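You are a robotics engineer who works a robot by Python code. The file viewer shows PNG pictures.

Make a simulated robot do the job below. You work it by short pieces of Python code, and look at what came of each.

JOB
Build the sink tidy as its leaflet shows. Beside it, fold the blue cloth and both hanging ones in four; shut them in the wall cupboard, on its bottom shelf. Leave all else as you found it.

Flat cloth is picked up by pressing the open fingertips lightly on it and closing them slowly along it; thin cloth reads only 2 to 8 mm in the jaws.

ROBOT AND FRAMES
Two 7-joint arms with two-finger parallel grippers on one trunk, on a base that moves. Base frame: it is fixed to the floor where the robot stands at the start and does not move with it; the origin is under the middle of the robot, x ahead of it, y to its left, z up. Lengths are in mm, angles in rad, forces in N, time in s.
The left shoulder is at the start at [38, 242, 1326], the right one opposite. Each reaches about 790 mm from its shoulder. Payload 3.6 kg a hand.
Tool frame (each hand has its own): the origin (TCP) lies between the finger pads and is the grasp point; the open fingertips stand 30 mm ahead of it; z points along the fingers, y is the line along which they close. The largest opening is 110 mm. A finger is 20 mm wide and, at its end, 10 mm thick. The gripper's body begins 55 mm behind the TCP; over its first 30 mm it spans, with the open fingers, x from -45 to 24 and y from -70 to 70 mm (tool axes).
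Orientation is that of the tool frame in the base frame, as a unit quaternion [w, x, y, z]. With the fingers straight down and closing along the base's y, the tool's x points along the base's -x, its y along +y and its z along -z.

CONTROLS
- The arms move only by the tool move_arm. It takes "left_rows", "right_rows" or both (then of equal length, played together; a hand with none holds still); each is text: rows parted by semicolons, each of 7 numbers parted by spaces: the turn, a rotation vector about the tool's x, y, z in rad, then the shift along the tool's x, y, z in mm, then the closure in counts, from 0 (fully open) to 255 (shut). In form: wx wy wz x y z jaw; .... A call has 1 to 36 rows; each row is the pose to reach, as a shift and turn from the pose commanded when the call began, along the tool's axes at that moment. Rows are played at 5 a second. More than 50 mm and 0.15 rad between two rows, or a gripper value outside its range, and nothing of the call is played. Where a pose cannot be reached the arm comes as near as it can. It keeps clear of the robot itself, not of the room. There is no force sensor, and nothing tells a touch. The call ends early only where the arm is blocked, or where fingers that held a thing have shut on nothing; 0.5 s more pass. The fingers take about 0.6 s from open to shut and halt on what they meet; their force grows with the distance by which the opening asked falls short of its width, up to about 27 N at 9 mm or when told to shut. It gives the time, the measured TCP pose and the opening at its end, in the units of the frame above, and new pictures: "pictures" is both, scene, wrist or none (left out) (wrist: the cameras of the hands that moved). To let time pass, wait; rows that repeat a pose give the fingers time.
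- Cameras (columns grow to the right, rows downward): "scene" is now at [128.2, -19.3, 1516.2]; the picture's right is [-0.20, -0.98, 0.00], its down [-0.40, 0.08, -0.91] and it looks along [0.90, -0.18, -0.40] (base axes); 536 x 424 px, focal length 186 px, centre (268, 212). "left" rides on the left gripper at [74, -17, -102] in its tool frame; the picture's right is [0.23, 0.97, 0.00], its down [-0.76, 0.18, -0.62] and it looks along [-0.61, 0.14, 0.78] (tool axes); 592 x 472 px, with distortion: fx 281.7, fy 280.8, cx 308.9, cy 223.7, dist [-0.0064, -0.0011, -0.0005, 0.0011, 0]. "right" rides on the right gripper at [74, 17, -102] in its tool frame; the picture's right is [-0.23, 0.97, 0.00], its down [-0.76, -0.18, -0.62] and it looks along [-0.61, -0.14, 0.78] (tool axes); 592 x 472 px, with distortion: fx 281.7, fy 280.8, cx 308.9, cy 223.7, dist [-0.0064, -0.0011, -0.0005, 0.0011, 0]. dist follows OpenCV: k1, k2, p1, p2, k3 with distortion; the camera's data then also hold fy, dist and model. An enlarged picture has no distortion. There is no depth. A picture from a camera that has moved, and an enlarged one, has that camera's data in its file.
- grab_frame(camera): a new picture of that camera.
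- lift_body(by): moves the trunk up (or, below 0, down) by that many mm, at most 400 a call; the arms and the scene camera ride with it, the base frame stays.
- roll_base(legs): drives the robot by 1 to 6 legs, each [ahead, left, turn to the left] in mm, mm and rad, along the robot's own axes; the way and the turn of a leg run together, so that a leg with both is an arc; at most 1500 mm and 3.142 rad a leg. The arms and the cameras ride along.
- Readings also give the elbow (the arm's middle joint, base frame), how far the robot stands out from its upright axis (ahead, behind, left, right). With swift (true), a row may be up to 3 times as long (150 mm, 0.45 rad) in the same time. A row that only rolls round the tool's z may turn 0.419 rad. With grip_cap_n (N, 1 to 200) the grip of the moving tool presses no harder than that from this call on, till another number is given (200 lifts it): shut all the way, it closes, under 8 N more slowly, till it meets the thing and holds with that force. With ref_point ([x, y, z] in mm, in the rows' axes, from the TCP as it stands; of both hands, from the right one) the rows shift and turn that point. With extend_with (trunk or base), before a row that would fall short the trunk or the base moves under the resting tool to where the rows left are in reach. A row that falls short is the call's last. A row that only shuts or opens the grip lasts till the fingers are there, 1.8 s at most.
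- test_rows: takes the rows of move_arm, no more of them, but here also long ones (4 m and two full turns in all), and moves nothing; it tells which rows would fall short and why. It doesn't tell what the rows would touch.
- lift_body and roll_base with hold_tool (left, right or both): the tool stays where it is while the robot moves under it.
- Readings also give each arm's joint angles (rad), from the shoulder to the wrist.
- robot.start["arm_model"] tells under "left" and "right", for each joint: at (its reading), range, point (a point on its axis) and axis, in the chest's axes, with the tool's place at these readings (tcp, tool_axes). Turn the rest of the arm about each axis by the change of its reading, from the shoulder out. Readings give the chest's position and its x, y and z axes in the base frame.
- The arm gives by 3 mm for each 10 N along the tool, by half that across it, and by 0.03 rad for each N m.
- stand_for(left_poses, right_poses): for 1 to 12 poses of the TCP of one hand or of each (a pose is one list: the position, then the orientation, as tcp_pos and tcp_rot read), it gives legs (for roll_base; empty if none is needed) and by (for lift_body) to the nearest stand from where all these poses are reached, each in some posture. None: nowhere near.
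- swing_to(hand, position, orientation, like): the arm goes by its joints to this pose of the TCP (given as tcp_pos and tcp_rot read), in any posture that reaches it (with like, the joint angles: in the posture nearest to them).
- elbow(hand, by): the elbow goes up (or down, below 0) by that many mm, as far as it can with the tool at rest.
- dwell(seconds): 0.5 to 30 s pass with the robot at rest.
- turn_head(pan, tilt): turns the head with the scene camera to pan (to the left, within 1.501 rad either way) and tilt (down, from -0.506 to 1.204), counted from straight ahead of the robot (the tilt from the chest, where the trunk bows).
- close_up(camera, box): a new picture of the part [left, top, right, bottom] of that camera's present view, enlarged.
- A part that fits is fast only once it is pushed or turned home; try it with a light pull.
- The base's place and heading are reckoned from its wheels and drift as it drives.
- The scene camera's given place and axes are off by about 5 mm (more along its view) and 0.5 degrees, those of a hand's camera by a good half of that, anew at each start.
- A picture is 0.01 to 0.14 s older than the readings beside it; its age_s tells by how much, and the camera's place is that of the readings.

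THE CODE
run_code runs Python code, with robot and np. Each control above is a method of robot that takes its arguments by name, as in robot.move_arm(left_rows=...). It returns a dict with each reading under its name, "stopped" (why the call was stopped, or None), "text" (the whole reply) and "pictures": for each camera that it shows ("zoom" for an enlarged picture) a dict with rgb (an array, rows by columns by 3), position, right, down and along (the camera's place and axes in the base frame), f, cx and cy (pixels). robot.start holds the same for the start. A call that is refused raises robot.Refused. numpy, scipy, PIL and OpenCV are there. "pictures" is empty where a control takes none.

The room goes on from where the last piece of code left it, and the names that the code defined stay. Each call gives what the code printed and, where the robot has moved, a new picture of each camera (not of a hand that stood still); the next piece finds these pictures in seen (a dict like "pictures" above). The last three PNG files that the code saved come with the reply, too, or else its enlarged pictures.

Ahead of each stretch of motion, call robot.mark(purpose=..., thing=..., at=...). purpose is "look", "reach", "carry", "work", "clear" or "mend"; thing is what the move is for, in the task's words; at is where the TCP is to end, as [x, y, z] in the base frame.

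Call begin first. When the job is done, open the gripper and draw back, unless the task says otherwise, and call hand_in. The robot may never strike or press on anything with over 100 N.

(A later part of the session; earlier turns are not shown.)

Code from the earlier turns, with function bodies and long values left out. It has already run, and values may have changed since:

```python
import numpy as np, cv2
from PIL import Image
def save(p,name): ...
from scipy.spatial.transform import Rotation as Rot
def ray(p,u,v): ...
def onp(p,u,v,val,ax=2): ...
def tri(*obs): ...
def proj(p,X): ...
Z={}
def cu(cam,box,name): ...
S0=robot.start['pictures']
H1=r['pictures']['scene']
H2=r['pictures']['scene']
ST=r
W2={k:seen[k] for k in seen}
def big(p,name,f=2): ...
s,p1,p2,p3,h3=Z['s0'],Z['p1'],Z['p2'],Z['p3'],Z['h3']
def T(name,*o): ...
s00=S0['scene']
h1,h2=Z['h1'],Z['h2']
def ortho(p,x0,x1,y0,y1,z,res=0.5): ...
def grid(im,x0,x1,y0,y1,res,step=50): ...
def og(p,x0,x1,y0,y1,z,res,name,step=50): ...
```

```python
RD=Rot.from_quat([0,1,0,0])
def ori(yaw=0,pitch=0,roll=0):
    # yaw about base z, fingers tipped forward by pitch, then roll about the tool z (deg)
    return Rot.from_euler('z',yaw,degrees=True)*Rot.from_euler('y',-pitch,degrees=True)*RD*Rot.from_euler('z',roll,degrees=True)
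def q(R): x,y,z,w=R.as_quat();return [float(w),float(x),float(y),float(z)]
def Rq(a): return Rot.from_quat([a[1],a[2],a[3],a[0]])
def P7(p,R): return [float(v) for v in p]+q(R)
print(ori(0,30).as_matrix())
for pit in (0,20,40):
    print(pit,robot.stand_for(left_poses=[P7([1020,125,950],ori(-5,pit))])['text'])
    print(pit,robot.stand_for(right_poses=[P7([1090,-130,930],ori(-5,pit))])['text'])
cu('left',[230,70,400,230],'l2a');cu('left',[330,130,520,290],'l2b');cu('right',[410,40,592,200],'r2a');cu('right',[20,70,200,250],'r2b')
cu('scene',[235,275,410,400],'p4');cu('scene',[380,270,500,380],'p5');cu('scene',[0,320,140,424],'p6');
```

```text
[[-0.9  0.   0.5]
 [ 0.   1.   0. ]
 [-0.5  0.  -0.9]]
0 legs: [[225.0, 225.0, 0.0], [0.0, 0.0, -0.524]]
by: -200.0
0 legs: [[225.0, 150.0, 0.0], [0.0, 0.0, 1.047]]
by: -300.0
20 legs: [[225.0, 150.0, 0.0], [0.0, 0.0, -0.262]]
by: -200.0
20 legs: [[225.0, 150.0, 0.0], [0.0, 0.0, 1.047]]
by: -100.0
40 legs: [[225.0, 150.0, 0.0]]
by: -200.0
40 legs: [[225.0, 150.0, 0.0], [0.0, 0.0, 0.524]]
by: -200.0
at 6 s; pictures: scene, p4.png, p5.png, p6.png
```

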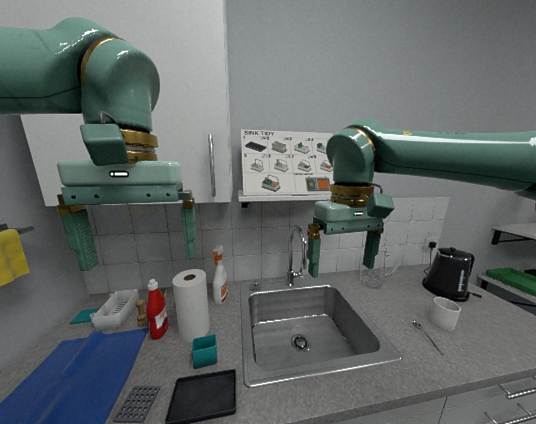

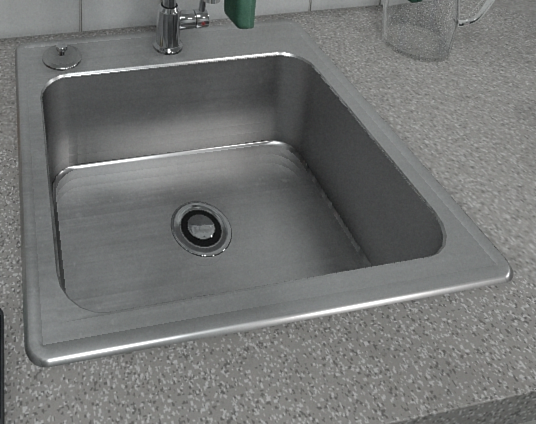

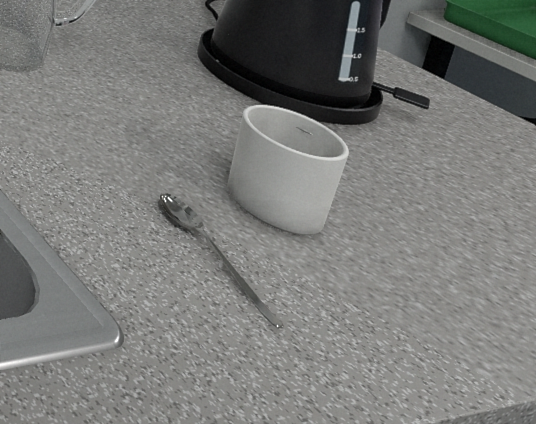

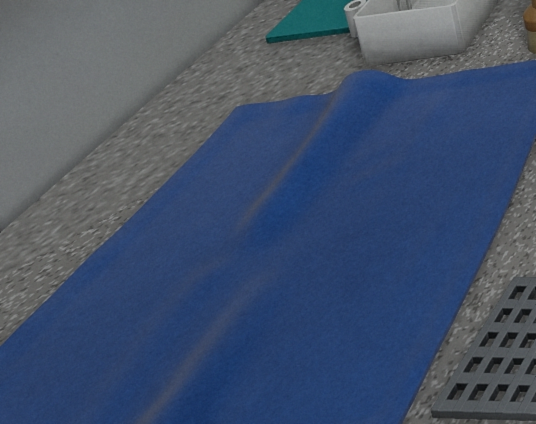

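```python
from scipy.optimize import least_squares
def projd(p,X):
    D=np.atleast_2d(X)-p['position'];zz=D@p['along'];a=(D@p['right'])/zz;b=(D@p['down'])/zz
    if 'dist' in p:
        k1,k2,p1_,p2_,k3=p['dist'];r2=a*a+b*b;f=1+k1*r2+k2*r2*r2
        a,b=a*f+2*p1_*a*b+p2_*(r2+2*a*a),b*f+p1_*(r2+2*b*b)+2*p2_*a*b
    return np.stack([p['cx']+p['f']*a,p['cy']+p.get('fy',p['f'])*b],-1)
def normc(p,uv):
    uv=np.atleast_2d(uv).astype(float)
    if 'dist' in p:
        K=np.array([[p['f'],0,p['cx']],[0,p.get('fy',p['f']),p['cy']],[0,0,1.]])
        return cv2.undistortPoints(uv[:,None],K,np.array(p['dist'],float))[:,0]
    return np.stack([(uv[:,0]-p['cx'])/p['f'],(uv[:,1]-p['cy'])/p.get('fy',p['f'])],-1)
def hp(im,s1=1.0,s2=5):
    g=im.astype('f4').mean(2);return cv2.GaussianBlur(g,(0,0),s1)-cv2.GaussianBlur(g,(0,0),s2)
def match(pa,pb,z,box=(500,1220,-900,400),res=1.0,srch=45,half=20,step=25,thr=0.55,s1=1.2):
    x0,x1,y0,y1=box
    A=ortho(pa,*box,z,res);B=ortho(pb,*box,z,res);a=hp(A,s1);b=hp(B,s1)
    def ok(I):
        f=I.astype(int);m=(f.max(2)>45)&((f.max(2)-f.min(2))<32);return m
    ma,mb=ok(A),ok(B);out=[]
    for i in range(half,a.shape[0]-half,step):
        for j in range(half,a.shape[1]-half,step):
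            if ma[i-half:i+half+1,j-half:j+half+1].mean()<0.99 or not mb[i,j]: continue
            t=a[i-half:i+half+1,j-half:j+half+1]
            if t.std()<1.0 or np.abs(t).max()>5.5*t.std(): continue
            gx,gy=np.gradient(t);ev=np.linalg.eigvalsh(np.array([[(gx*gx).sum(),(gx*gy).sum()],[(gx*gy).sum(),(gy*gy).sum()]]))
            if ev[0]<0.2*ev[1]: continue
            i0,j0=max(0,i-half-srch),max(0,j-half-srch)
            c=cv2.matchTemplate(b[i0:i+half+srch+1,j0:j+half+srch+1],t,cv2.TM_CCOEFF_NORMED)
            u,v=np.unravel_index(c.argmax(),c.shape);m=c[u,v]
            if m<thr or u in(0,c.shape[0]-1) or v in (0,c.shape[1]-1): continue
            c2=c.copy();c2[max(0,u-5):u+6,max(0,v-5):v+6]=-1
            if c2.max()>m-0.12: continue
            du=0.5*(c[u-1,v]-c[u+1,v])/(c[u-1,v]-2*m+c[u+1,v]);dv=0.5*(c[u,v-1]-c[u,v+1])/(c[u,v-1]-2*m+c[u,v+1])
            out.append([x1-i*res,y1-j*res,x1-(i0+u+du+half)*res,y1-(j0+v+dv+half)*res])
    out=np.array(out).reshape(-1,4)
    if len(out)==0: return None
    XA=np.c_[out[:,:2],np.full(len(out),z)];XB=np.c_[out[:,2:],np.full(len(out),z)]
    return normc(pa,projd(pa,XA)),normc(pb,projd(pb,XB)),out
# views: name -> (picture, camera, base state, arm state)
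V={}
for n in ['s0']: V[n]=(Z[n],'scene',0,'s0')
V['h3']=(Z['h3'],'scene',0,'s1')
for n in ['p1','p2','p3','p4','p5','p6']: V[n]=(Z[n],'scene',1,'s2')
V['l0']=(Z['l0'],'left',0,'L0');V['r0']=(Z['r0'],'right',0,'R0')
for n in ['l2a','l2b']: V[n]=(Z[n],'left',1,'L0')
for n in ['r2a','r2b']: V[n]=(Z[n],'right',1,'R0')
M={}
names=list(V)
for i,a in enumerate(names):
    for b in names[i+1:]:
        if V[a][1:]==V[b][1:]: continue
        m=match(V[a][0],V[b][0],905)
        if m is not None and len(m[0])>=2:
            M[a,b]=m;d=m[2][:,2:]-m[2][:,:2];print(a,b,len(d),np.median(d,0),d.std(0))
```

```text
s0 h3 61 [-14.4 -16.5] [5.4 8.3]
s0 p1 24 [-0.9  3.2] [5.8 8.8]
s0 p2 17 [ 0.7 -1.4] [0.8 1.4]
s0 p3 39 [-0.9  1.4] [6.6 6.2]
s0 p6 35 [-1.4  4.3] [7.4 6.9]
s0 l0 73 [23.6 -8.8] [3.  6.3]
s0 r0 43 [ 12.4 -17.3] [0.6 1.7]
s0 l2a 55 [22.2 -6.2] [3.7 5.7]
s0 l2b 35 [22.8 -3. ] [4.8 9.3]
s0 r2a 27 [ 13.4 -16.7] [0.3 1.1]
h3 p1 19 [17.3 19.6] [16.4  7.9]
h3 p3 3 [ 9.1 14.9] [0.3 0.2]
h3 p6 24 [12.1 20.9] [ 6.3 12.4]
h3 l0 19 [39.1  7.7] [10.3  7.7]
h3 l2b 4 [38.   8.9] [13.7 15. ]
p1 l0 5 [ 28.2 -13.3] [0.1 0.1]
p1 l2b 14 [27.9 -8. ] [ 9.5 14.2]
p2 r0 17 [ 13.6 -19.6] [5.  1.2]
p2 l2a 27 [ 24.8 -10.6] [0.9 0.8]
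p2 r2a 2 [ 13.7 -17.8] [0.3 0.8]
p3 l0 18 [ 24.6 -12.4] [1.2 0.5]
p3 r0 47 [ 13.5 -18.9] [0.3 0.7]
p3 l2a 52 [23.6 -8.5] [1.  1.2]
p3 l2b 11 [23.9 -7.8] [2.  0.4]
p3 r2a 28 [ 14.3 -18. ] [0.2 1. ]
p4 r0 7 [ 12.7 -18.4] [0.4 1. ]
p4 r2b 6 [  7.8 -15.9] [0.3 0.6]
p6 l0 22 [ 27.7 -13.5] [0.7 0.2]
p6 l2b 10 [27.7 -8.1] [6.  3.3]
l0 r0 16 [-10.8  -6.8] [ 1.  11.8]
l0 l2a 19 [-0.7  4.4] [0.1 0.1]
l0 l2b 34 [-0.3  5.1] [6.7 7.6]
l0 r2a 14 [-10.2  -6.1] [0.8 0.3]
r0 l2a 65 [ 9.6 10.1] [1.1 0.9]
r0 l2b 9 [10.1 11.5] [ 7.9 16.8]
r0 r2a 32 [0.8 0.9] [8.1 8.7]
l2a r2a 31 [ -9. -10.] [1.1 0.9]
l2b r2a 10 [ -9.  -10.9] [0.6 0.4]
at 6 s; pictures: none, as the robot has not moved
```

```python
def camR(p): 
    Rm=np.stack([p['right'],p['down'],p['along']],1);u,_,vt=np.linalg.svd(Rm);return u@vt
BASE={0:np.array([-0.6,-2.4]),1:np.array([98.6,-295.6])}
CAL={}
def cor(p,cam,b=None,arm=None,cal=None):
    cal=CAL if cal is None else cal
    Rm=camR(p);t=np.array(p['position'],float)
    c=cal.get(('c',cam),np.zeros(6));t=t+Rm@c[:3];Rm=Rm@Rot.from_rotvec(c[3:]).as_matrix()
    if ('a',arm) in cal:
        c=cal['a',arm];t=t+c[:3];Rm=Rot.from_rotvec(c[3:]).as_matrix()@Rm
    if ('b',b) in cal:
        c=cal['b',b];Rz=Rot.from_rotvec([0,0,c[2]]).as_matrix();o=np.r_[BASE[b],0];t=o+Rz@(t-o)+np.r_[c[:2],0];Rm=Rz@Rm
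    o=dict(p);o['position']=t;o['right'],o['down'],o['along']=Rm.T;return o
def clean(m):
    d=m[2][:,2:]-m[2][:,:2];X=np.c_[np.ones(len(d)),(m[2][:,:2]-m[2][:,:2].mean(0))/100]
    k=np.linalg.norm(d-np.median(d,0),axis=1)<6
    if k.sum()>8:
        for _ in range(3):
            co=np.linalg.lstsq(X[k],d[k],rcond=None)[0];k=np.linalg.norm(d-X@co,axis=1)<1.5
            if k.sum()<4: break
    return m[0][k],m[1][k],m[2][k]
def bundle(refb=1,extra=None,verbose=True):
    keys=[('h',0)];sig={('h',0):np.array([100.])}
    for n,(p,cam,b,arm) in V.items():
        for k,sg in ((('c',cam),[5,5,8,.012,.012,.012] if cam=='scene' else [3,3,4,.007,.007,.007]),(('a',arm),[1,1,1,.0015,.0015,.0015] if cam=='scene' else [2.5,2.5,2.5,.005,.005,.005]),(('b',b),[8,8,.01])):
            if k not in sig and k!=('b',refb): keys.append(k);sig[k]=np.array(sg,float)
    sg=np.concatenate([sig[k] for k in keys]);idx=np.cumsum([0]+[len(sig[k]) for k in keys])
    MM={k:clean(m) for k,m in M.items()};MM={k:m for k,m in MM.items() if len(m[0])>=4}
    def un(x): return {k:(x*sg)[idx[i]:idx[i+1]] for i,k in enumerate(keys)}
    def f(x):
        cal=un(x);h=905+cal['h',0][0];C={n:cor(*V[n],cal=cal) for n in V};out=[]
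        def pl(p,nc):
            d=p['along']+nc[:,:1]*p['right']+nc[:,1:]*p['down'];return (p['position']+d*((h-p['position'][2])/d[:,2:]))[:,:2]
        for (a,b),m in MM.items():
            e=(pl(C[a],m[0])-pl(C[b],m[1])).ravel()/0.5*min(1,np.sqrt(15/len(m[0])))
            out.append(e/(1+(e/2)**2)**.25)
        if extra: out.append(extra(cal))
        return np.concatenate(out+[x])
    x0=np.concatenate([CAL.get(k,np.zeros(len(sig[k]))) for k in keys])/sg
    r=least_squares(f,x0);cal=un(r.x);cov=np.sqrt(np.diag(np.linalg.inv(r.jac.T@r.jac)))*sg
    CAL.clear();CAL.update(cal)
    if verbose:
        for i,k in enumerate(keys):
            sc=np.array({6:[1,1,1,1e3,1e3,1e3],3:[1,1,1e3],1:[1]}[len(sig[k])])
            if verbose==2 or k[0]!='a': print(k,cal[k]*sc,'+-',cov[idx[i]:idx[i+1]]*sc)
        print('rms',np.sqrt(np.mean(r.fun[:-len(sg)]**2)))
    return 905+cal['h',0][0]
bundle(verbose=2)
```

```text
('h', 0) [6.] +- [6.2]
('c', 'scene') [-1.8 -1.8  8.2  8.4 12.6 -6. ] +- [1.3 2.4 1.7 1.1 4.1 1.7]
('a', 's0') [ 0.2  0.4  0.2 -0.5  0.2 -0.2] +- [0.7 0.7 0.7 1.  0.9 0.9]
('b', 0) [ 0.4  1.2 -1.9] +- [1.6 2.7 0.3]
('a', 's1') [ 0.2 -0.1 -0.3  0.3  0.1 -0.5] +- [0.9 1.  0.7 1.  1.  1. ]
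('a', 's2') [-0.1 -0.2  0.1  0.  -0.1  0.5] +- [0.7 0.7 0.7 1.  0.9 0.9]
('c', 'left') [-1.2 -2.7 -1.2  4.5 -1.3 -1.8] +- [2.2 2.4 2.8 4.1 4.4 4.6]
('a', 'L0') [-1.5 -0.9 -0.8 -0.5  1.7  0.1] +- [2.2 2.  2.2 4.  4.1 4.3]
('c', 'right') [-0.2  0.3 -1.8  0.3  5.6 -1.1] +- [2.3 2.4 3.1 4.1 4.4 4.6]
('a', 'R0') [-0.3 -0.4  0.7  0.8 -0.3  2.3] +- [2.2 2.2 2.2 4.1 4.1 4.3]
rms 0.2197406288903828
at 6 s; pictures: none, as the robot has not moved
```

```python
def C(n): return cor(*V[n])
V['h1']=(Z['h1'],'scene',0,'s1');V['h2']=(Z['h2'],'scene',0,'s1');V['H1']=(H1,'scene',0,'s1');V['H2']=(H2,'scene',1,'s2');V['S0']=(S0['scene'],'scene',0,'s0')
V['L0']=(S0['left'],'left',0,'L0')
s,p1,p2,p3,h3,h1,h2=[C(n) for n in 's0 p1 p2 p3 h3 h1 h2'.split()]
bNL=T('basket NL',(s,229,167),(p1,320/2,497/2),(h3,202,114))
bNR=T('basket NR',(s,283,164),(p1,574/2,468/2),(h3,302,158))
bFR=T('basket FR',(s,291,117),(p1,753/2,221/2),(h3,338,88))
bFL=T('basket FL',(s,245,120),(p1,545/2,241/2),(h3,246,54))
T('sock N',(s,224,160),(p1,320/2,467/2),(h3,197,102))
T('sock F',(s,237,125),(p1,501/2,269/2),(h3,231,56))
T('div NL',(s,168,180),(p1,93/2,550/2),(h3,94,83))
for uv in [(94,83),(118,58),(187,88),(166,113)]: print(onp(h3,*uv,917))
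T('corner',(s,170,128),(p1,285/2,272/2),(h3,111,12))
T('brush top',(s,326,138),(p1,779/2,355/2),(h3,419,170))
T('bottle top',(s,372,85),(p1,899/2,135/2))
T('roll top',(s,455,80),(p2,495/2,326/2))
T('cup NL',(s,490,232),(p3,668/2,295/2))
T('cup FL',(s,479,208),(p3,679/2,195/2))
T('cup FR',(s,525,202),(p3,848/2,160/2))
T('yellow near front corner',(s,20,161),(h2,197,380))
T('yellow far bracket',(C('S0'),138,179),(h2,313,90))
T('pink far top',(C('S0'),92,211),(h2,152,180))
T('handle top',(C('S0'),314,100),(C('H2'),210.5,134.5))
T('handle bot',(C('S0'),309,153),(C('H2'),213.5,196))
T('cupboard BR',(C('S0'),316,159),(C('H2'),231,202))
og(C('r0'),580,800,-380,-20,927,0.36,'a',step=20);
og(C('p2'),950,1200,-400,0,915,0.4,'b');
```

```text
basket NL [975.7 161.5 968.2] [2.1 0.8 1.3]
basket NR [969.4  74.4 967.1] [3.1 0.8 2.3]
basket FR [1120.1   64.3  971.1] [1.  0.2 0.7]
basket FL [1124.3  150.4  972. ] [1.1 1.2 0.5]
sock N [993.4 170.7 969.5] [0.3 0.2 0.3]
sock F [1112.1  163.1  969.2] [0.7 0.5 0.3]
div NL [1034.6  278.6  915.7] [1.6 1.  0.6]
[1033.6  278.4  917. ]
[1106.   273.6  917. ]
[1098.5  194.9  917. ]
[1032.4  200.5  917. ]
corner [1229.8  318.1  909. ] [1.3 0.6 1.8]
brush top [ 967.9   -2.6 1005.9] [1.7 0.1 1.6]
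bottle top [ 906.2  -79.3 1132.8] [0.9 0.9]
roll top [ 885.8 -206.3 1138.4] [0. 0.]
cup NL [ 725.2 -220.7  978.9] [3. 3.]
cup FL [ 773.2 -219.2  980.1] [0.5 0.5]
cup FR [ 768.5 -289.2  984.1] [0.7 0.7]
yellow near front corner [ 663.3  282.4 1203.2] [0.3 0.3]
yellow far bracket [ 957.1  331.2 1335.5] [1.9 1.9]
pink far top [ 648.8  321.2 1329.9] [2.1 2.1]
handle top [ 789.6 -310.8 1612.3] [0.5 0.5]
handle bot [ 785.7 -308.9 1447.3] [0.5 0.5]
cupboard BR [ 829.4 -360.3 1419.8] [0.3 0.3]
at 6 s; pictures: a.png, b.png
```

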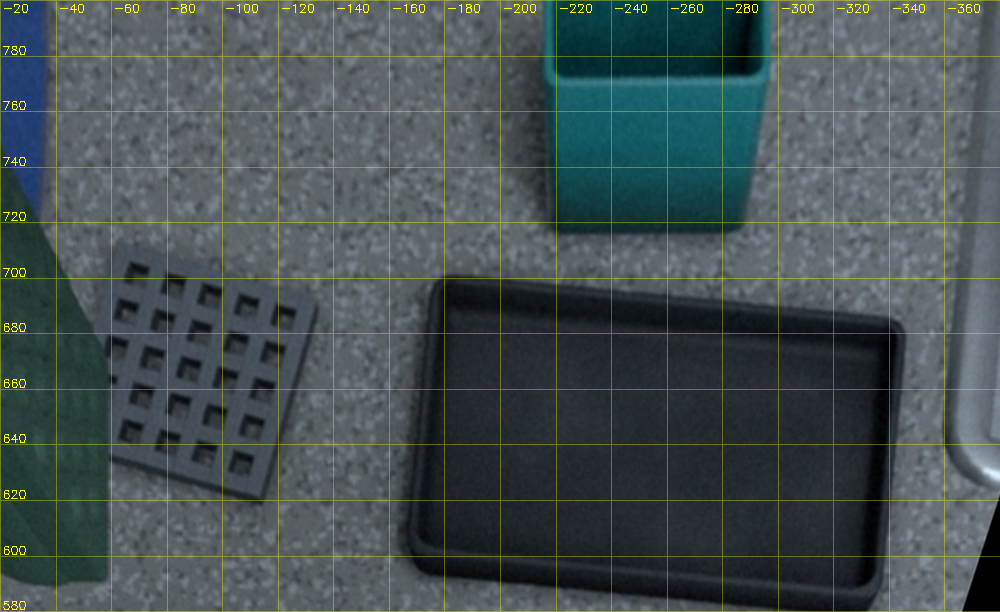

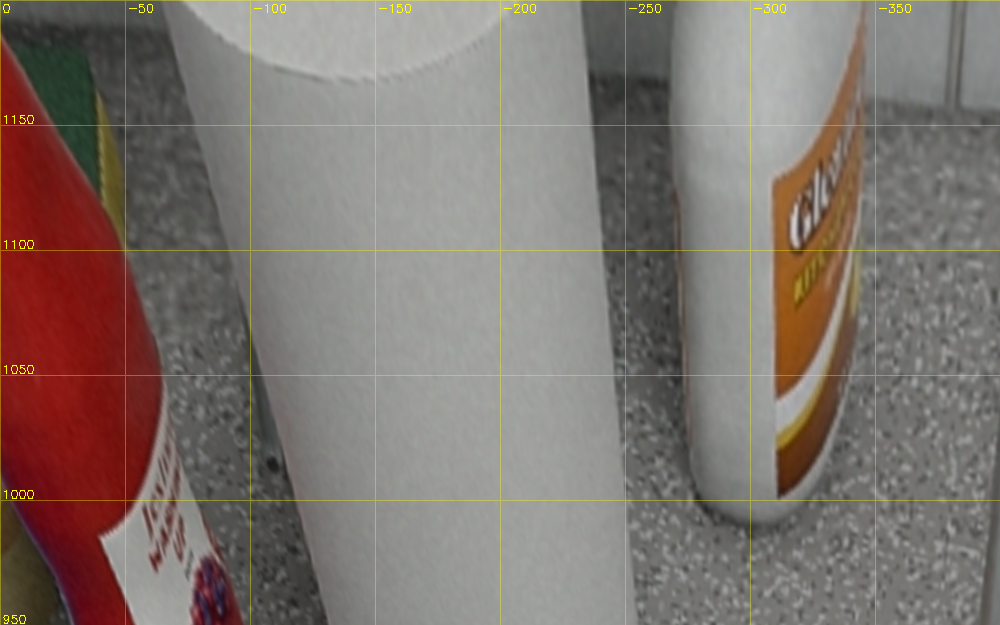

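```python
from scipy.spatial.transform import Slerp
AM=robot.start['arm_model']
def upd(r):
    global ST
    if 'left_tcp_pos' in r: ST=r
    if r.get('stopped'): print('STOPPED:',r['stopped'])
    return r
def pose(h): return np.array(ST[h+'_tcp_pos'],float),Rq(ST[h+'_tcp_rot'])
def chest():
    return np.array(ST['chest position'],float),np.array(ST['chest axes'],float).T
def fk(h,qq,ch=None):
    m=AM[h];cp,cR=chest() if ch is None else ch
    Rm=np.eye(3);t=np.zeros(3);pts=[]
    for i in range(7):
        pt=np.array(m['point'][i]);ax=np.array(m['axis'][i]);ax=ax/np.linalg.norm(ax)
        pts.append(Rm@pt+t)
        Ri=Rot.from_rotvec(ax*(qq[i]-m['at'][i])).as_matrix()
        t=t+Rm@(pt-Ri@pt);Rm=Rm@Ri
    pts.append(Rm@np.array(m['tcp'])+t)
    return np.array(pts)@cR.T+cp,cR@Rm@np.array(m['tool_axes']).T
def show():
    for h in('left','right'):
        p,R=pose(h);m=R.as_matrix()
        print(h,p,'z',np.round(m[:,2],3).tolist(),'y',np.round(m[:,1],3).tolist(),'w',ST[h+'_gripper_width'],'elbow',ST[h+'_elbow'],'q',np.round(ST[h+'_joint angles'],2).tolist())
    print('t',ST['clock'],'base',ST['robot x, y, heading'],'chest',ST['chest position'],'bow',round(float(np.arcsin(-ST['chest axes'][0][2])),3),'trunk',ST['trunk travel left (down, up)'],'out',ST['stands out'],'head',ST['head pan, tilt'])
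print(fk('left',ST['left_joint angles'])[0])
robot.mark(purpose='reach',thing='basket',at=[507,-216,1236])
r=upd(robot.lift_body(by=-200));show()
print(fk('left',ST['left_joint angles'])[0])
```

```text
[[ 139.3 -122.9 1325.8]
 [ 139.6  -54.9 1325.8]
 [ 202.   -24.8 1388.8]
 [ 357.2   18.1 1539.2]
 [ 416.3  -46.7 1579.9]
 [ 505.3 -214.7 1626.6]
 [ 505.7 -215.  1571.7]
 [ 506.6 -215.6 1436.7]]
left [ 506.6 -216.5 1236.8] z [0.008, -0.004, -1.0] y [0.008, 1.0, -0.004] w 110.0 elbow [398.9, 39.9, 1342.0] q [2.61, 0.41, -1.65, 1.59, -1.61, 2.25, -2.71]
right [ 507.3 -543.5 1168.2] z [-0.002, 0.0, -1.0] y [0.012, 1.0, -0.0] w 110.0 elbow [344.9, -767.9, 1275.0] q [2.59, 0.91, -1.78, 1.92, -1.78, 2.27, -2.92]
t 9.1 base [98.6, -295.6, -0.004] chest [174.9, -297.5, 1127.1] bow 0.208 trunk [-240.0, 523.0] out [460.0, 310.0, 400.0, 540.0] head [-0.25, 0.25]
[[ 194.8 -123.8 1123.3]
 [ 195.1  -55.8 1123.3]
 [ 253.3  -19.  1186.7]
 [ 398.3   40.1 1341.7]
 [ 444.8  -34.2 1382.6]
 [ 504.7 -215.2 1427.1]
 [ 505.2 -215.5 1372.1]
 [ 506.5 -216.  1237.2]]
at 9 s; pictures: scene, right, left
```

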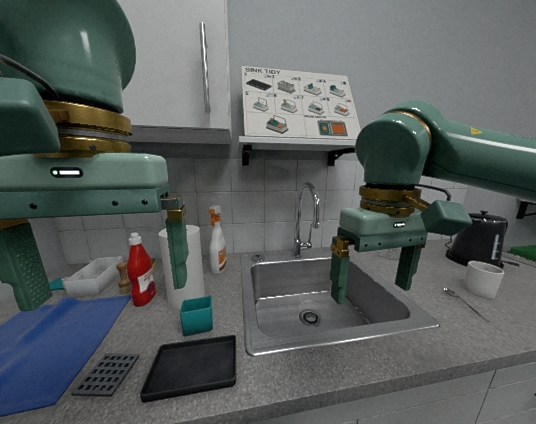

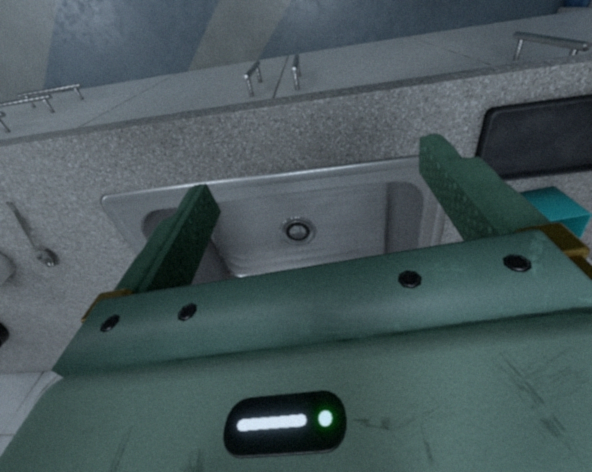

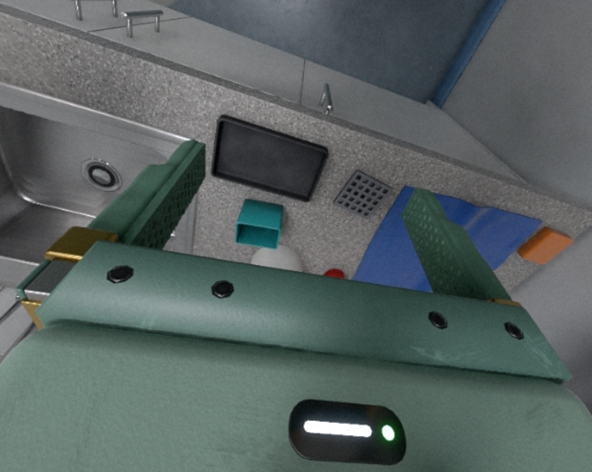

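```python
def cv_(cam,box,name,b,arm):
    r=robot.close_up(camera=cam,box=list(box));p=r['pictures']['zoom'];Z[name]=p;V[name]=(p,cam,b,arm);return p
def addm(new,z=911,old=None,**kw):
    for a in new:
        for b in (old or list(V)):
            if a==b or (a,b) in M or (b,a) in M or V[a][1:]==V[b][1:]: continue
            # match on corrected cameras, keep picture coordinates
            m=match(C(a),C(b),z,**{'srch':14,**kw})
            if m is not None and len(m[0])>=4: M[a,b]=m
cv_('left',[205,105,345,260],'l3a',1,'L1');cv_('left',[310,140,430,250],'l3b',1,'L1')
cv_('scene',[65,290,245,424],'q1',1,'s3');cv_('scene',[235,300,440,400],'q2',1,'s3');cv_('right',[420,70,592,230],'r3a',1,'R1');cv_('right',[130,90,420,200],'r3b',1,'R1')
addm(['l3a','l3b','q1','q2','r3a','r3b'],old=[n for n in V if n not in('h1','h2','H1','H2','S0','L0')])
HC=bundle();print(HC)
big(cu('scene',[290,66,365,142],'a'),'a')
og(C('l3a'),580,800,-380,-140,925,0.25,'b',step=20);
og(C('l3b'),600,740,-160,-20,917,0.2,'c',step=20);
```

```text
('h', 0) [4.9] +- [3.5]
('c', 'scene') [-1.9 -2.2  8.1  8.5 12.8 -5.9] +- [1.2 2.3 1.6 0.9 3.7 1.4]
('b', 0) [ 0.2  1.8 -1.8] +- [1.2 1.4 0.3]
('c', 'left') [-1.4 -3.  -1.4  4.4 -0.9 -1.6] +- [1.9 2.  2.5 3.2 3.7 4. ]
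('c', 'right') [-0.7  0.6 -2.  -0.4  6.2 -1.8] +- [2.  2.1 2.6 3.6 3.8 4. ]
rms 0.2073549742438455
909.9237233725552
at 9 s; pictures: a.png, b.png, c.png
```

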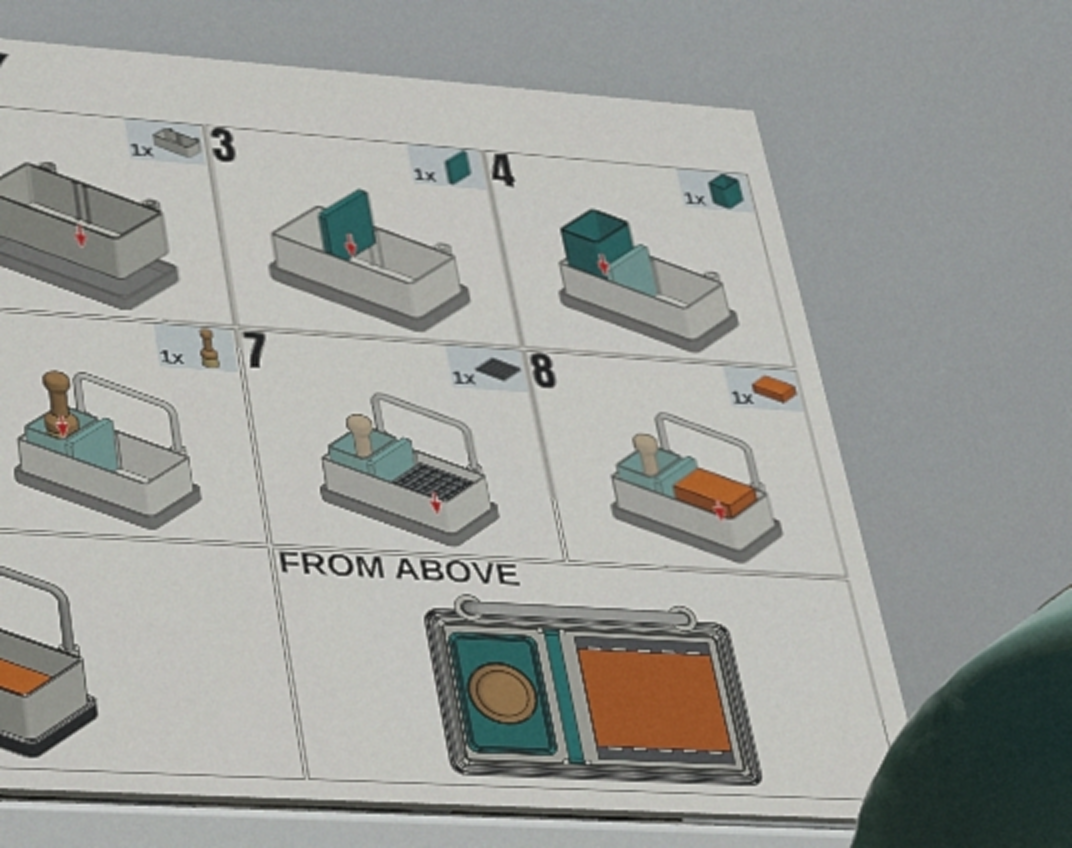

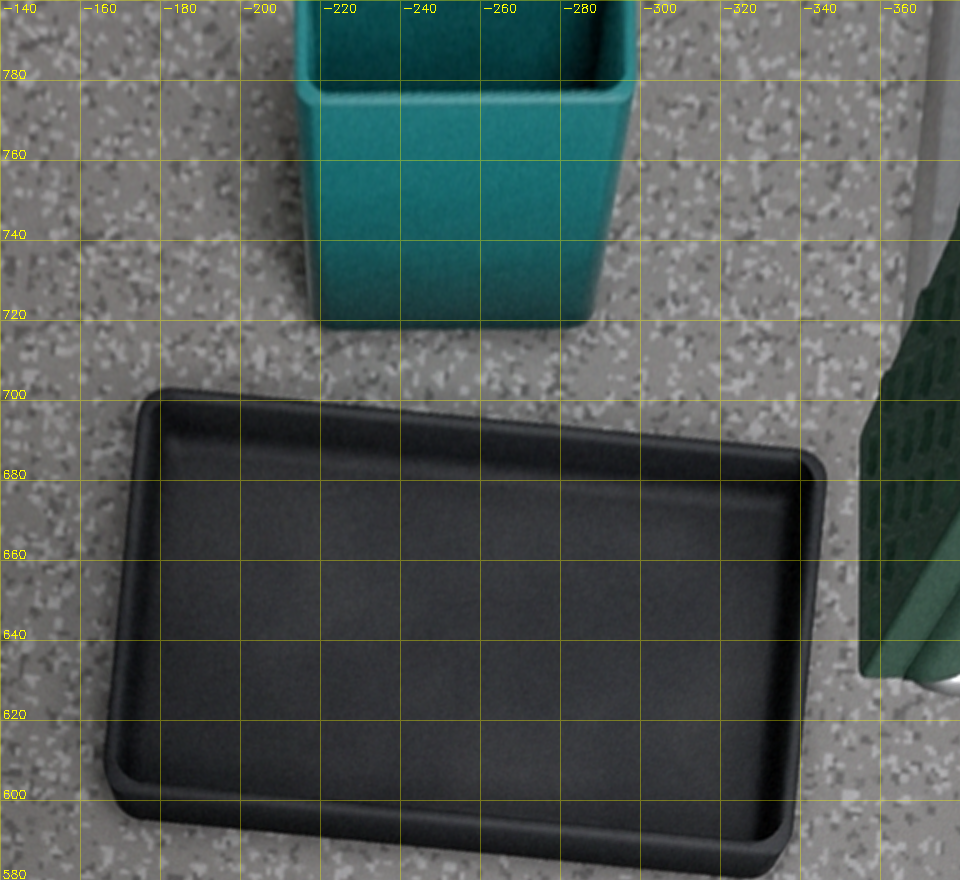

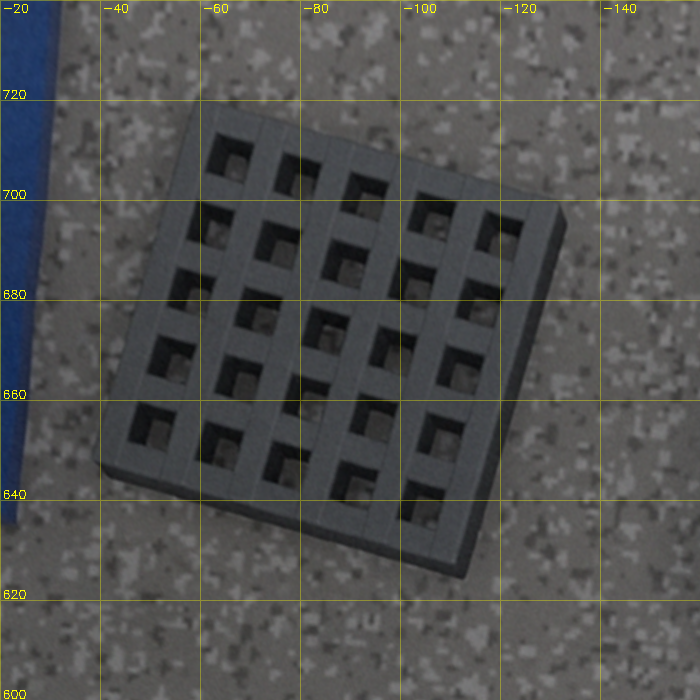

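```python
def leg_to(x,y,th):
    x0,y0,t0=ST['robot x, y, heading'];d=np.array([x-x0,y-y0]);c,s_=np.cos(t0),np.sin(t0)
    d=np.array([c*d[0]+s_*d[1],-s_*d[0]+c*d[1]]);a=th-t0
    if abs(a)>1e-4:
        Vm=np.array([[np.sin(a),-(1-np.cos(a))],[1-np.cos(a),np.sin(a)]])/a;d=np.linalg.solve(Vm,d)
    return [float(d[0]),float(d[1]),float(a)]
robot.mark(purpose='reach',thing='basket',at=[725,-85,1237])
r=upd(robot.roll_base(legs=[leg_to(310,-130,-0.087)]));show()
r=upd(robot.turn_head(pan=0.35,tilt=0.35));show()
BASE[2]=np.array(ST['robot x, y, heading'][:2])
```

```text
left [ 722.8  -86.  1235.9] z [0.006, -0.006, -1.0] y [0.09, 0.996, -0.006] w 110.0 elbow [635.0, 178.1, 1341.1] q [2.61, 0.41, -1.65, 1.59, -1.61, 2.25, -2.71]
right [ 696.8 -412.1 1167.7] z [-0.004, 0.0, -1.0] y [0.092, 0.996, -0.0] w 110.0 elbow [514.9, -622.0, 1274.0] q [2.59, 0.91, -1.78, 1.92, -1.78, 2.27, -2.92]
t 12.6 base [309.3, -129.7, -0.082] chest [385.1, -139.4, 1126.9] bow 0.209 trunk [-240.0, 523.0] out [460.0, 330.0, 400.0, 540.0] head [-0.25, 0.25]
left [ 721.9  -86.3 1236.3] z [0.006, -0.004, -1.0] y [0.09, 0.996, -0.004] w 110.0 elbow [635.0, 178.1, 1341.1] q [2.61, 0.41, -1.65, 1.59, -1.61, 2.25, -2.71]
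right [ 696.1 -412.3 1167.6] z [-0.004, 0.0, -1.0] y [0.092, 0.996, -0.0] w 110.0 elbow [515.0, -623.0, 1274.1] q [2.59, 0.91, -1.78, 1.92, -1.78, 2.27, -2.92]
t 14.0 base [309.2, -129.8, -0.082] chest [384.6, -139.8, 1126.9] bow 0.208 trunk [-240.0, 523.0] out [460.0, 330.0, 400.0, 540.0] head [0.351, 0.353]
at 14 s; pictures: scene, right, left
```

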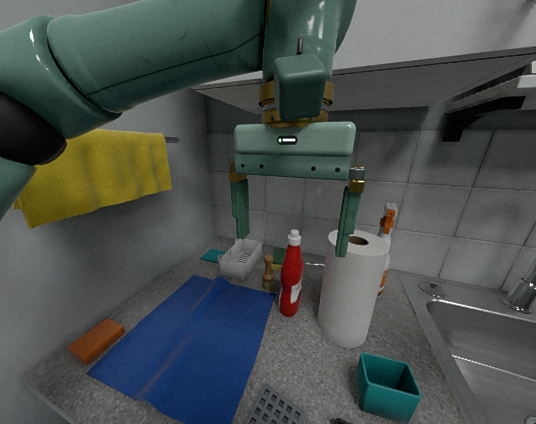

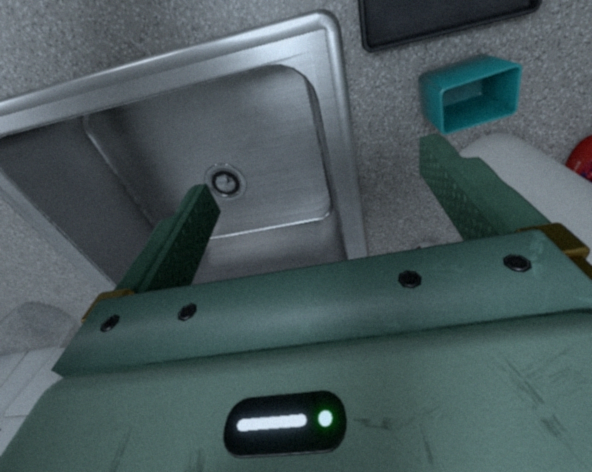

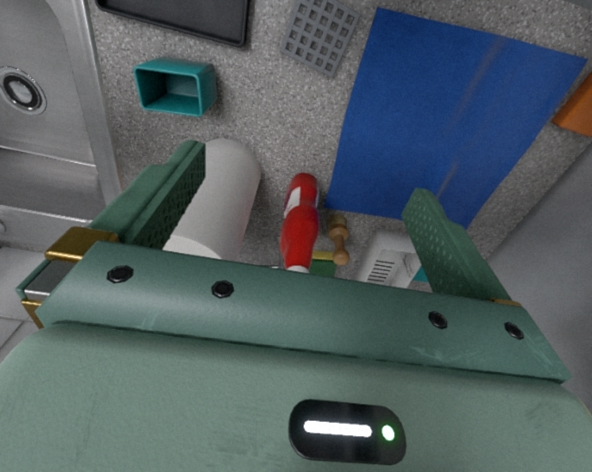

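```python
cv_('scene',[195,228,275,292],'t1',2,'s4');cv_('scene',[250,320,430,424],'t2',2,'s4');cv_('scene',[260,235,335,320],'t3',2,'s4');cv_('scene',[20,250,220,424],'t4',2,'s4')
cv_('left',[110,0,360,170],'l4a',2,'L2');cv_('left',[250,160,440,290],'l4b',2,'L2');cv_('right',[350,0,560,170],'r4a',2,'R2')
cv_('scene',[10,110,190,240],'t5',2,'s4')
GOOD=lambda:[n for n in V if n not in('h1','h2','H1','H2','S0','L0','t5') and not n.startswith('x')]
addm(['t1','t2','t3','t4','l4a','l4b','r4a'],old=GOOD(),srch=20)
HC=bundle();print(HC)
big(Z['t1'],'a');big(Z['l4b'],'b');big(Z['t3'],'c')
```

```text
('h', 0) [7.1] +- [3.]
('c', 'scene') [-1.6 -2.   8.5  8.8 12.9 -6.2] +- [1.1 2.2 1.5 0.8 3.6 1.4]
('b', 0) [ 0.5  0.5 -1.8] +- [1.2 1.2 0.2]
('c', 'left') [-1.9 -3.1 -1.6  5.1 -0.8 -1.6] +- [1.7 1.9 2.3 2.7 3.3 3.7]
('c', 'right') [-0.4  0.8 -2.3 -0.2  6.6 -2.1] +- [1.8 2.  2.4 3.2 3.5 3.7]
('b', 2) [-0.1 -1.5 -0. ] +- [1.5 1.6 1.5]
rms 0.2510652147998169
912.0706111479739
at 14 s; pictures: a.png, b.png, c.png
```

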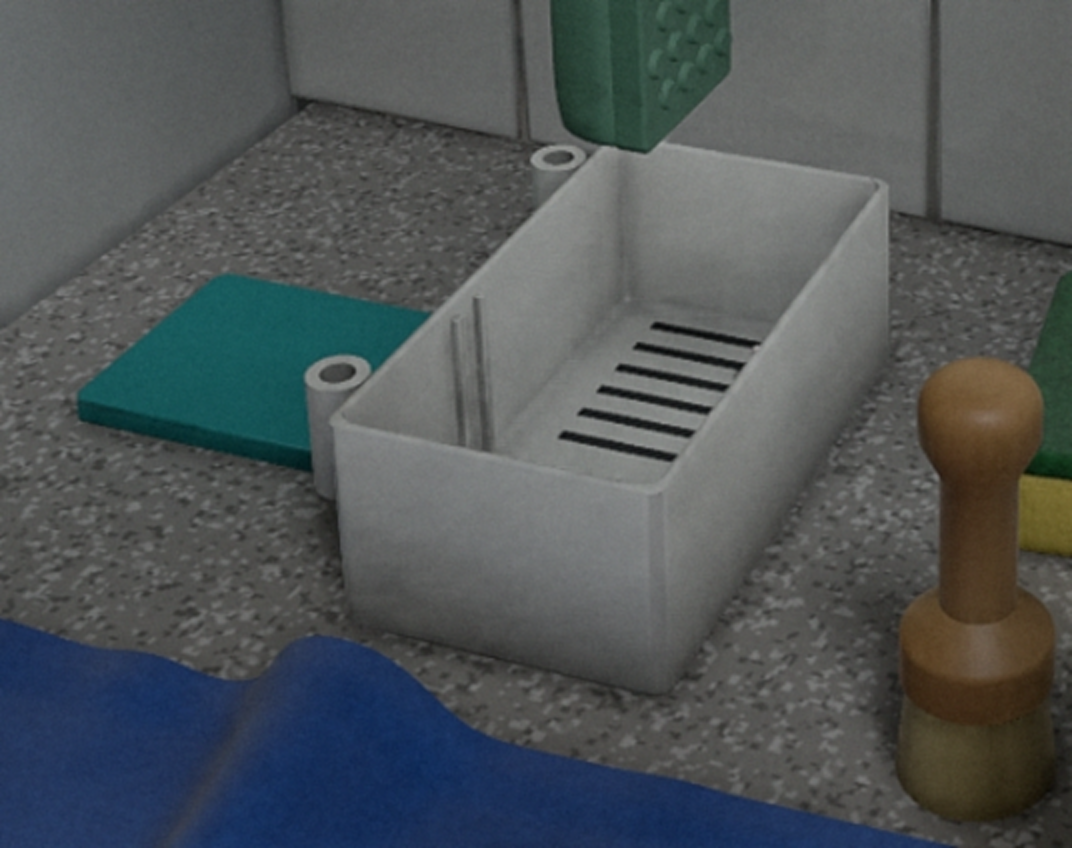

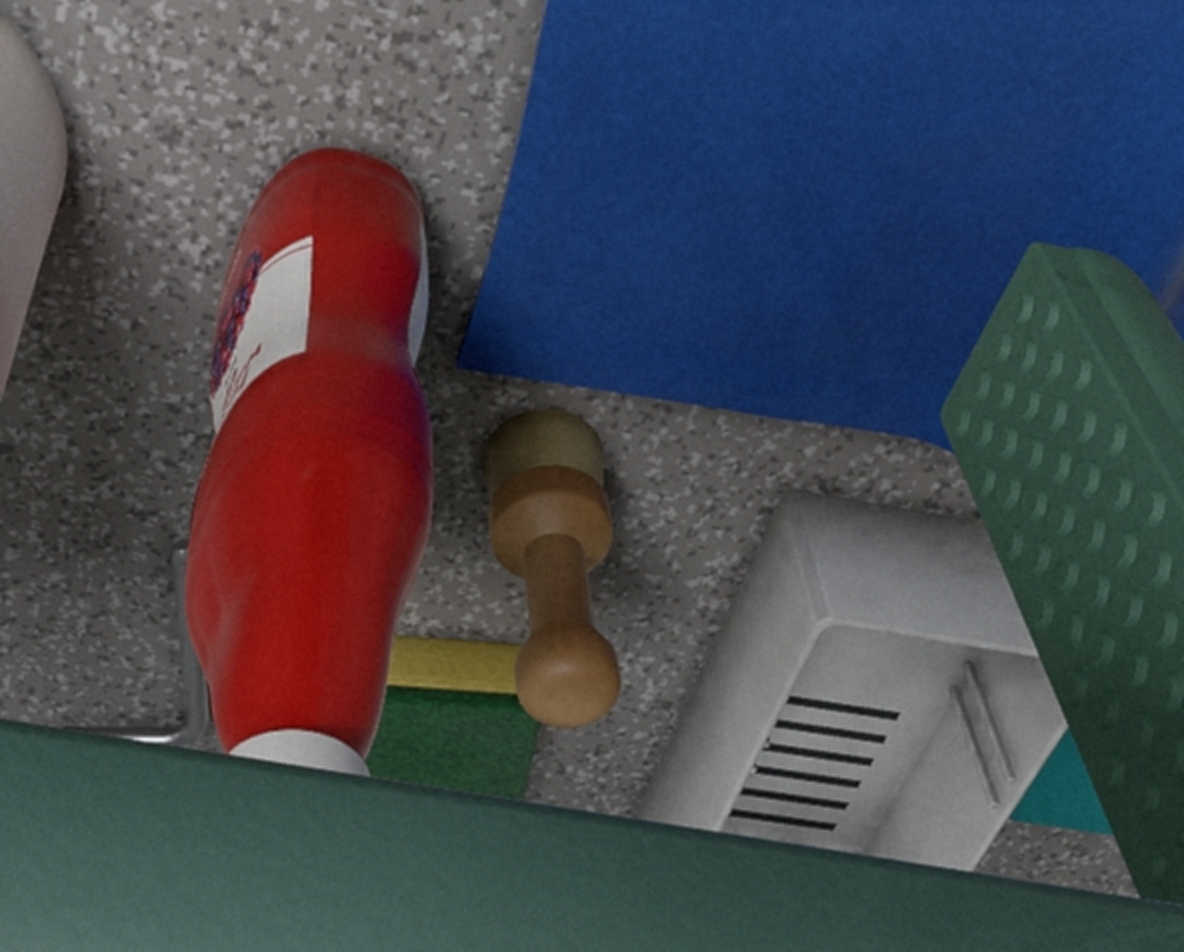

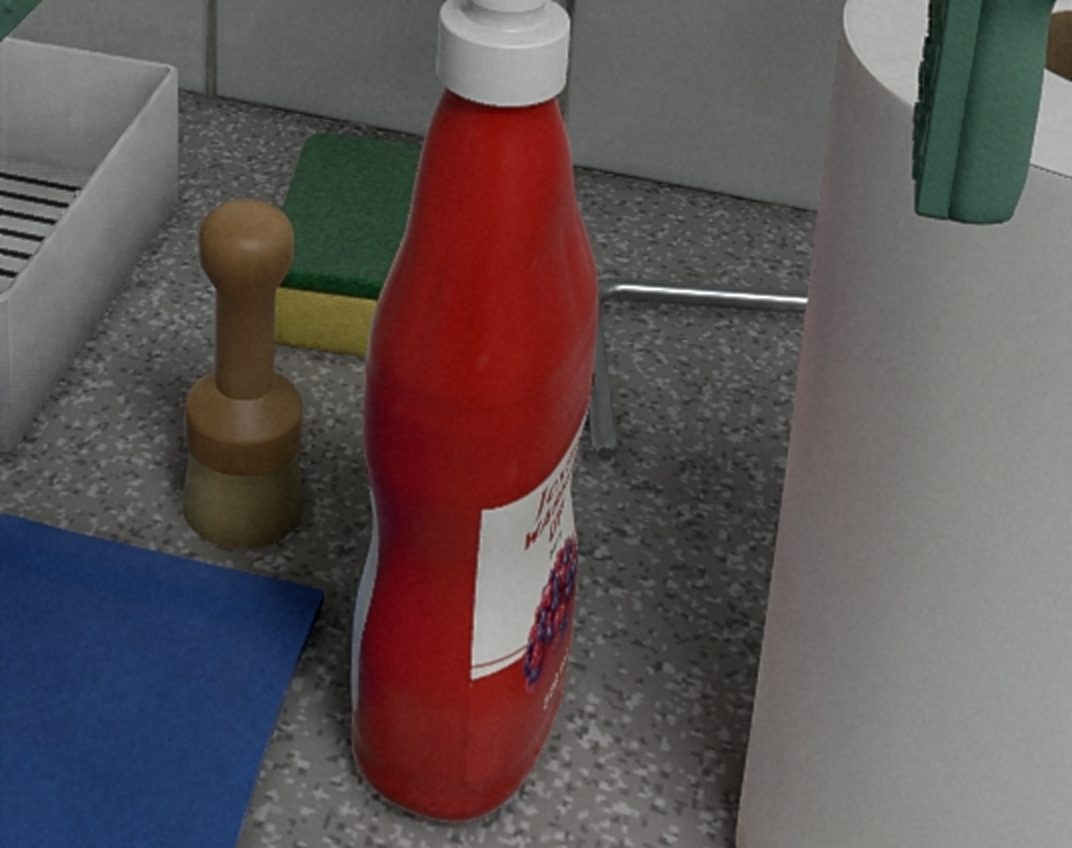

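```python
t1,t3,l4b=C('t1'),C('t3'),C('l4b');s,p1,h3=C('s0'),C('p1'),C('h3')
sN=T('sock N',(s,224,160),(p1,320/2,467/2),(h3,197,102),(t1,337/2,372/2))
sF=T('sock F',(s,237,125),(p1,501/2,269/2),(h3,231,56),(t1,558/2,157/2))
T('NR',(t1,662/2,490/2),(l4b,824/2,622/2))
T('rib N',(t1,456/2,318/2),(l4b,1013/2,778/2),(p1,417/2,405/2))
T('rib F',(t1,478/2,298/2),(l4b,997/2,805/2),(p1,437/2,383/2))
T('brush knob',(t1,981/2,418/2),(l4b,568/2,676/2),(t3,247/2,246/2))
for uv in [(78,405),(222,272),(430,313)]: print('div',onp(t1,uv[0]/2,uv[1]/2,918))
print('handle',onp(t3,605/2,453/2,916),onp(t3,598/2,292/2,916),onp(t3,800/2,303/2,916), onp(l4b,197/2,738/2,916),onp(l4b,183/2,552/2,916))
og(t1,950,1150,40,300,971,0.25,'a',step=20);
og(C('l4a'),620,820,-320,-20,982,0.3,'b',step=20);
big(Z['t5'],'c')
```

```text
sock N [992.2 169.2 970.6] [0.3 0.2 0.3 0.2]
sock F [1111.   161.6  970.3] [0.8 0.3 0.3 0.5]
NR [968.1  74.3 970.7] [1.2 1.2]
rib N [1027.1  154.5  967.3] [0.6 0.9 0.7]
rib F [1044.   156.4  963.7] [0.5 1.1 0.6]
brush knob [ 968.7   -2.6 1003.1] [0.5 0.8 0.4]
div [1029.9  274.5  918. ]
div [1104.8  273.5  918. ]
div [1100.3  201.   918. ]
handle [1013.3 -110.1  916. ] [1099.3 -101.5  916. ] [1111.9 -172.2  916. ] [1102.3  -98.   916. ] [1016.8 -109.3  916. ]
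at 14 s; pictures: a.png, b.png, c.png
```

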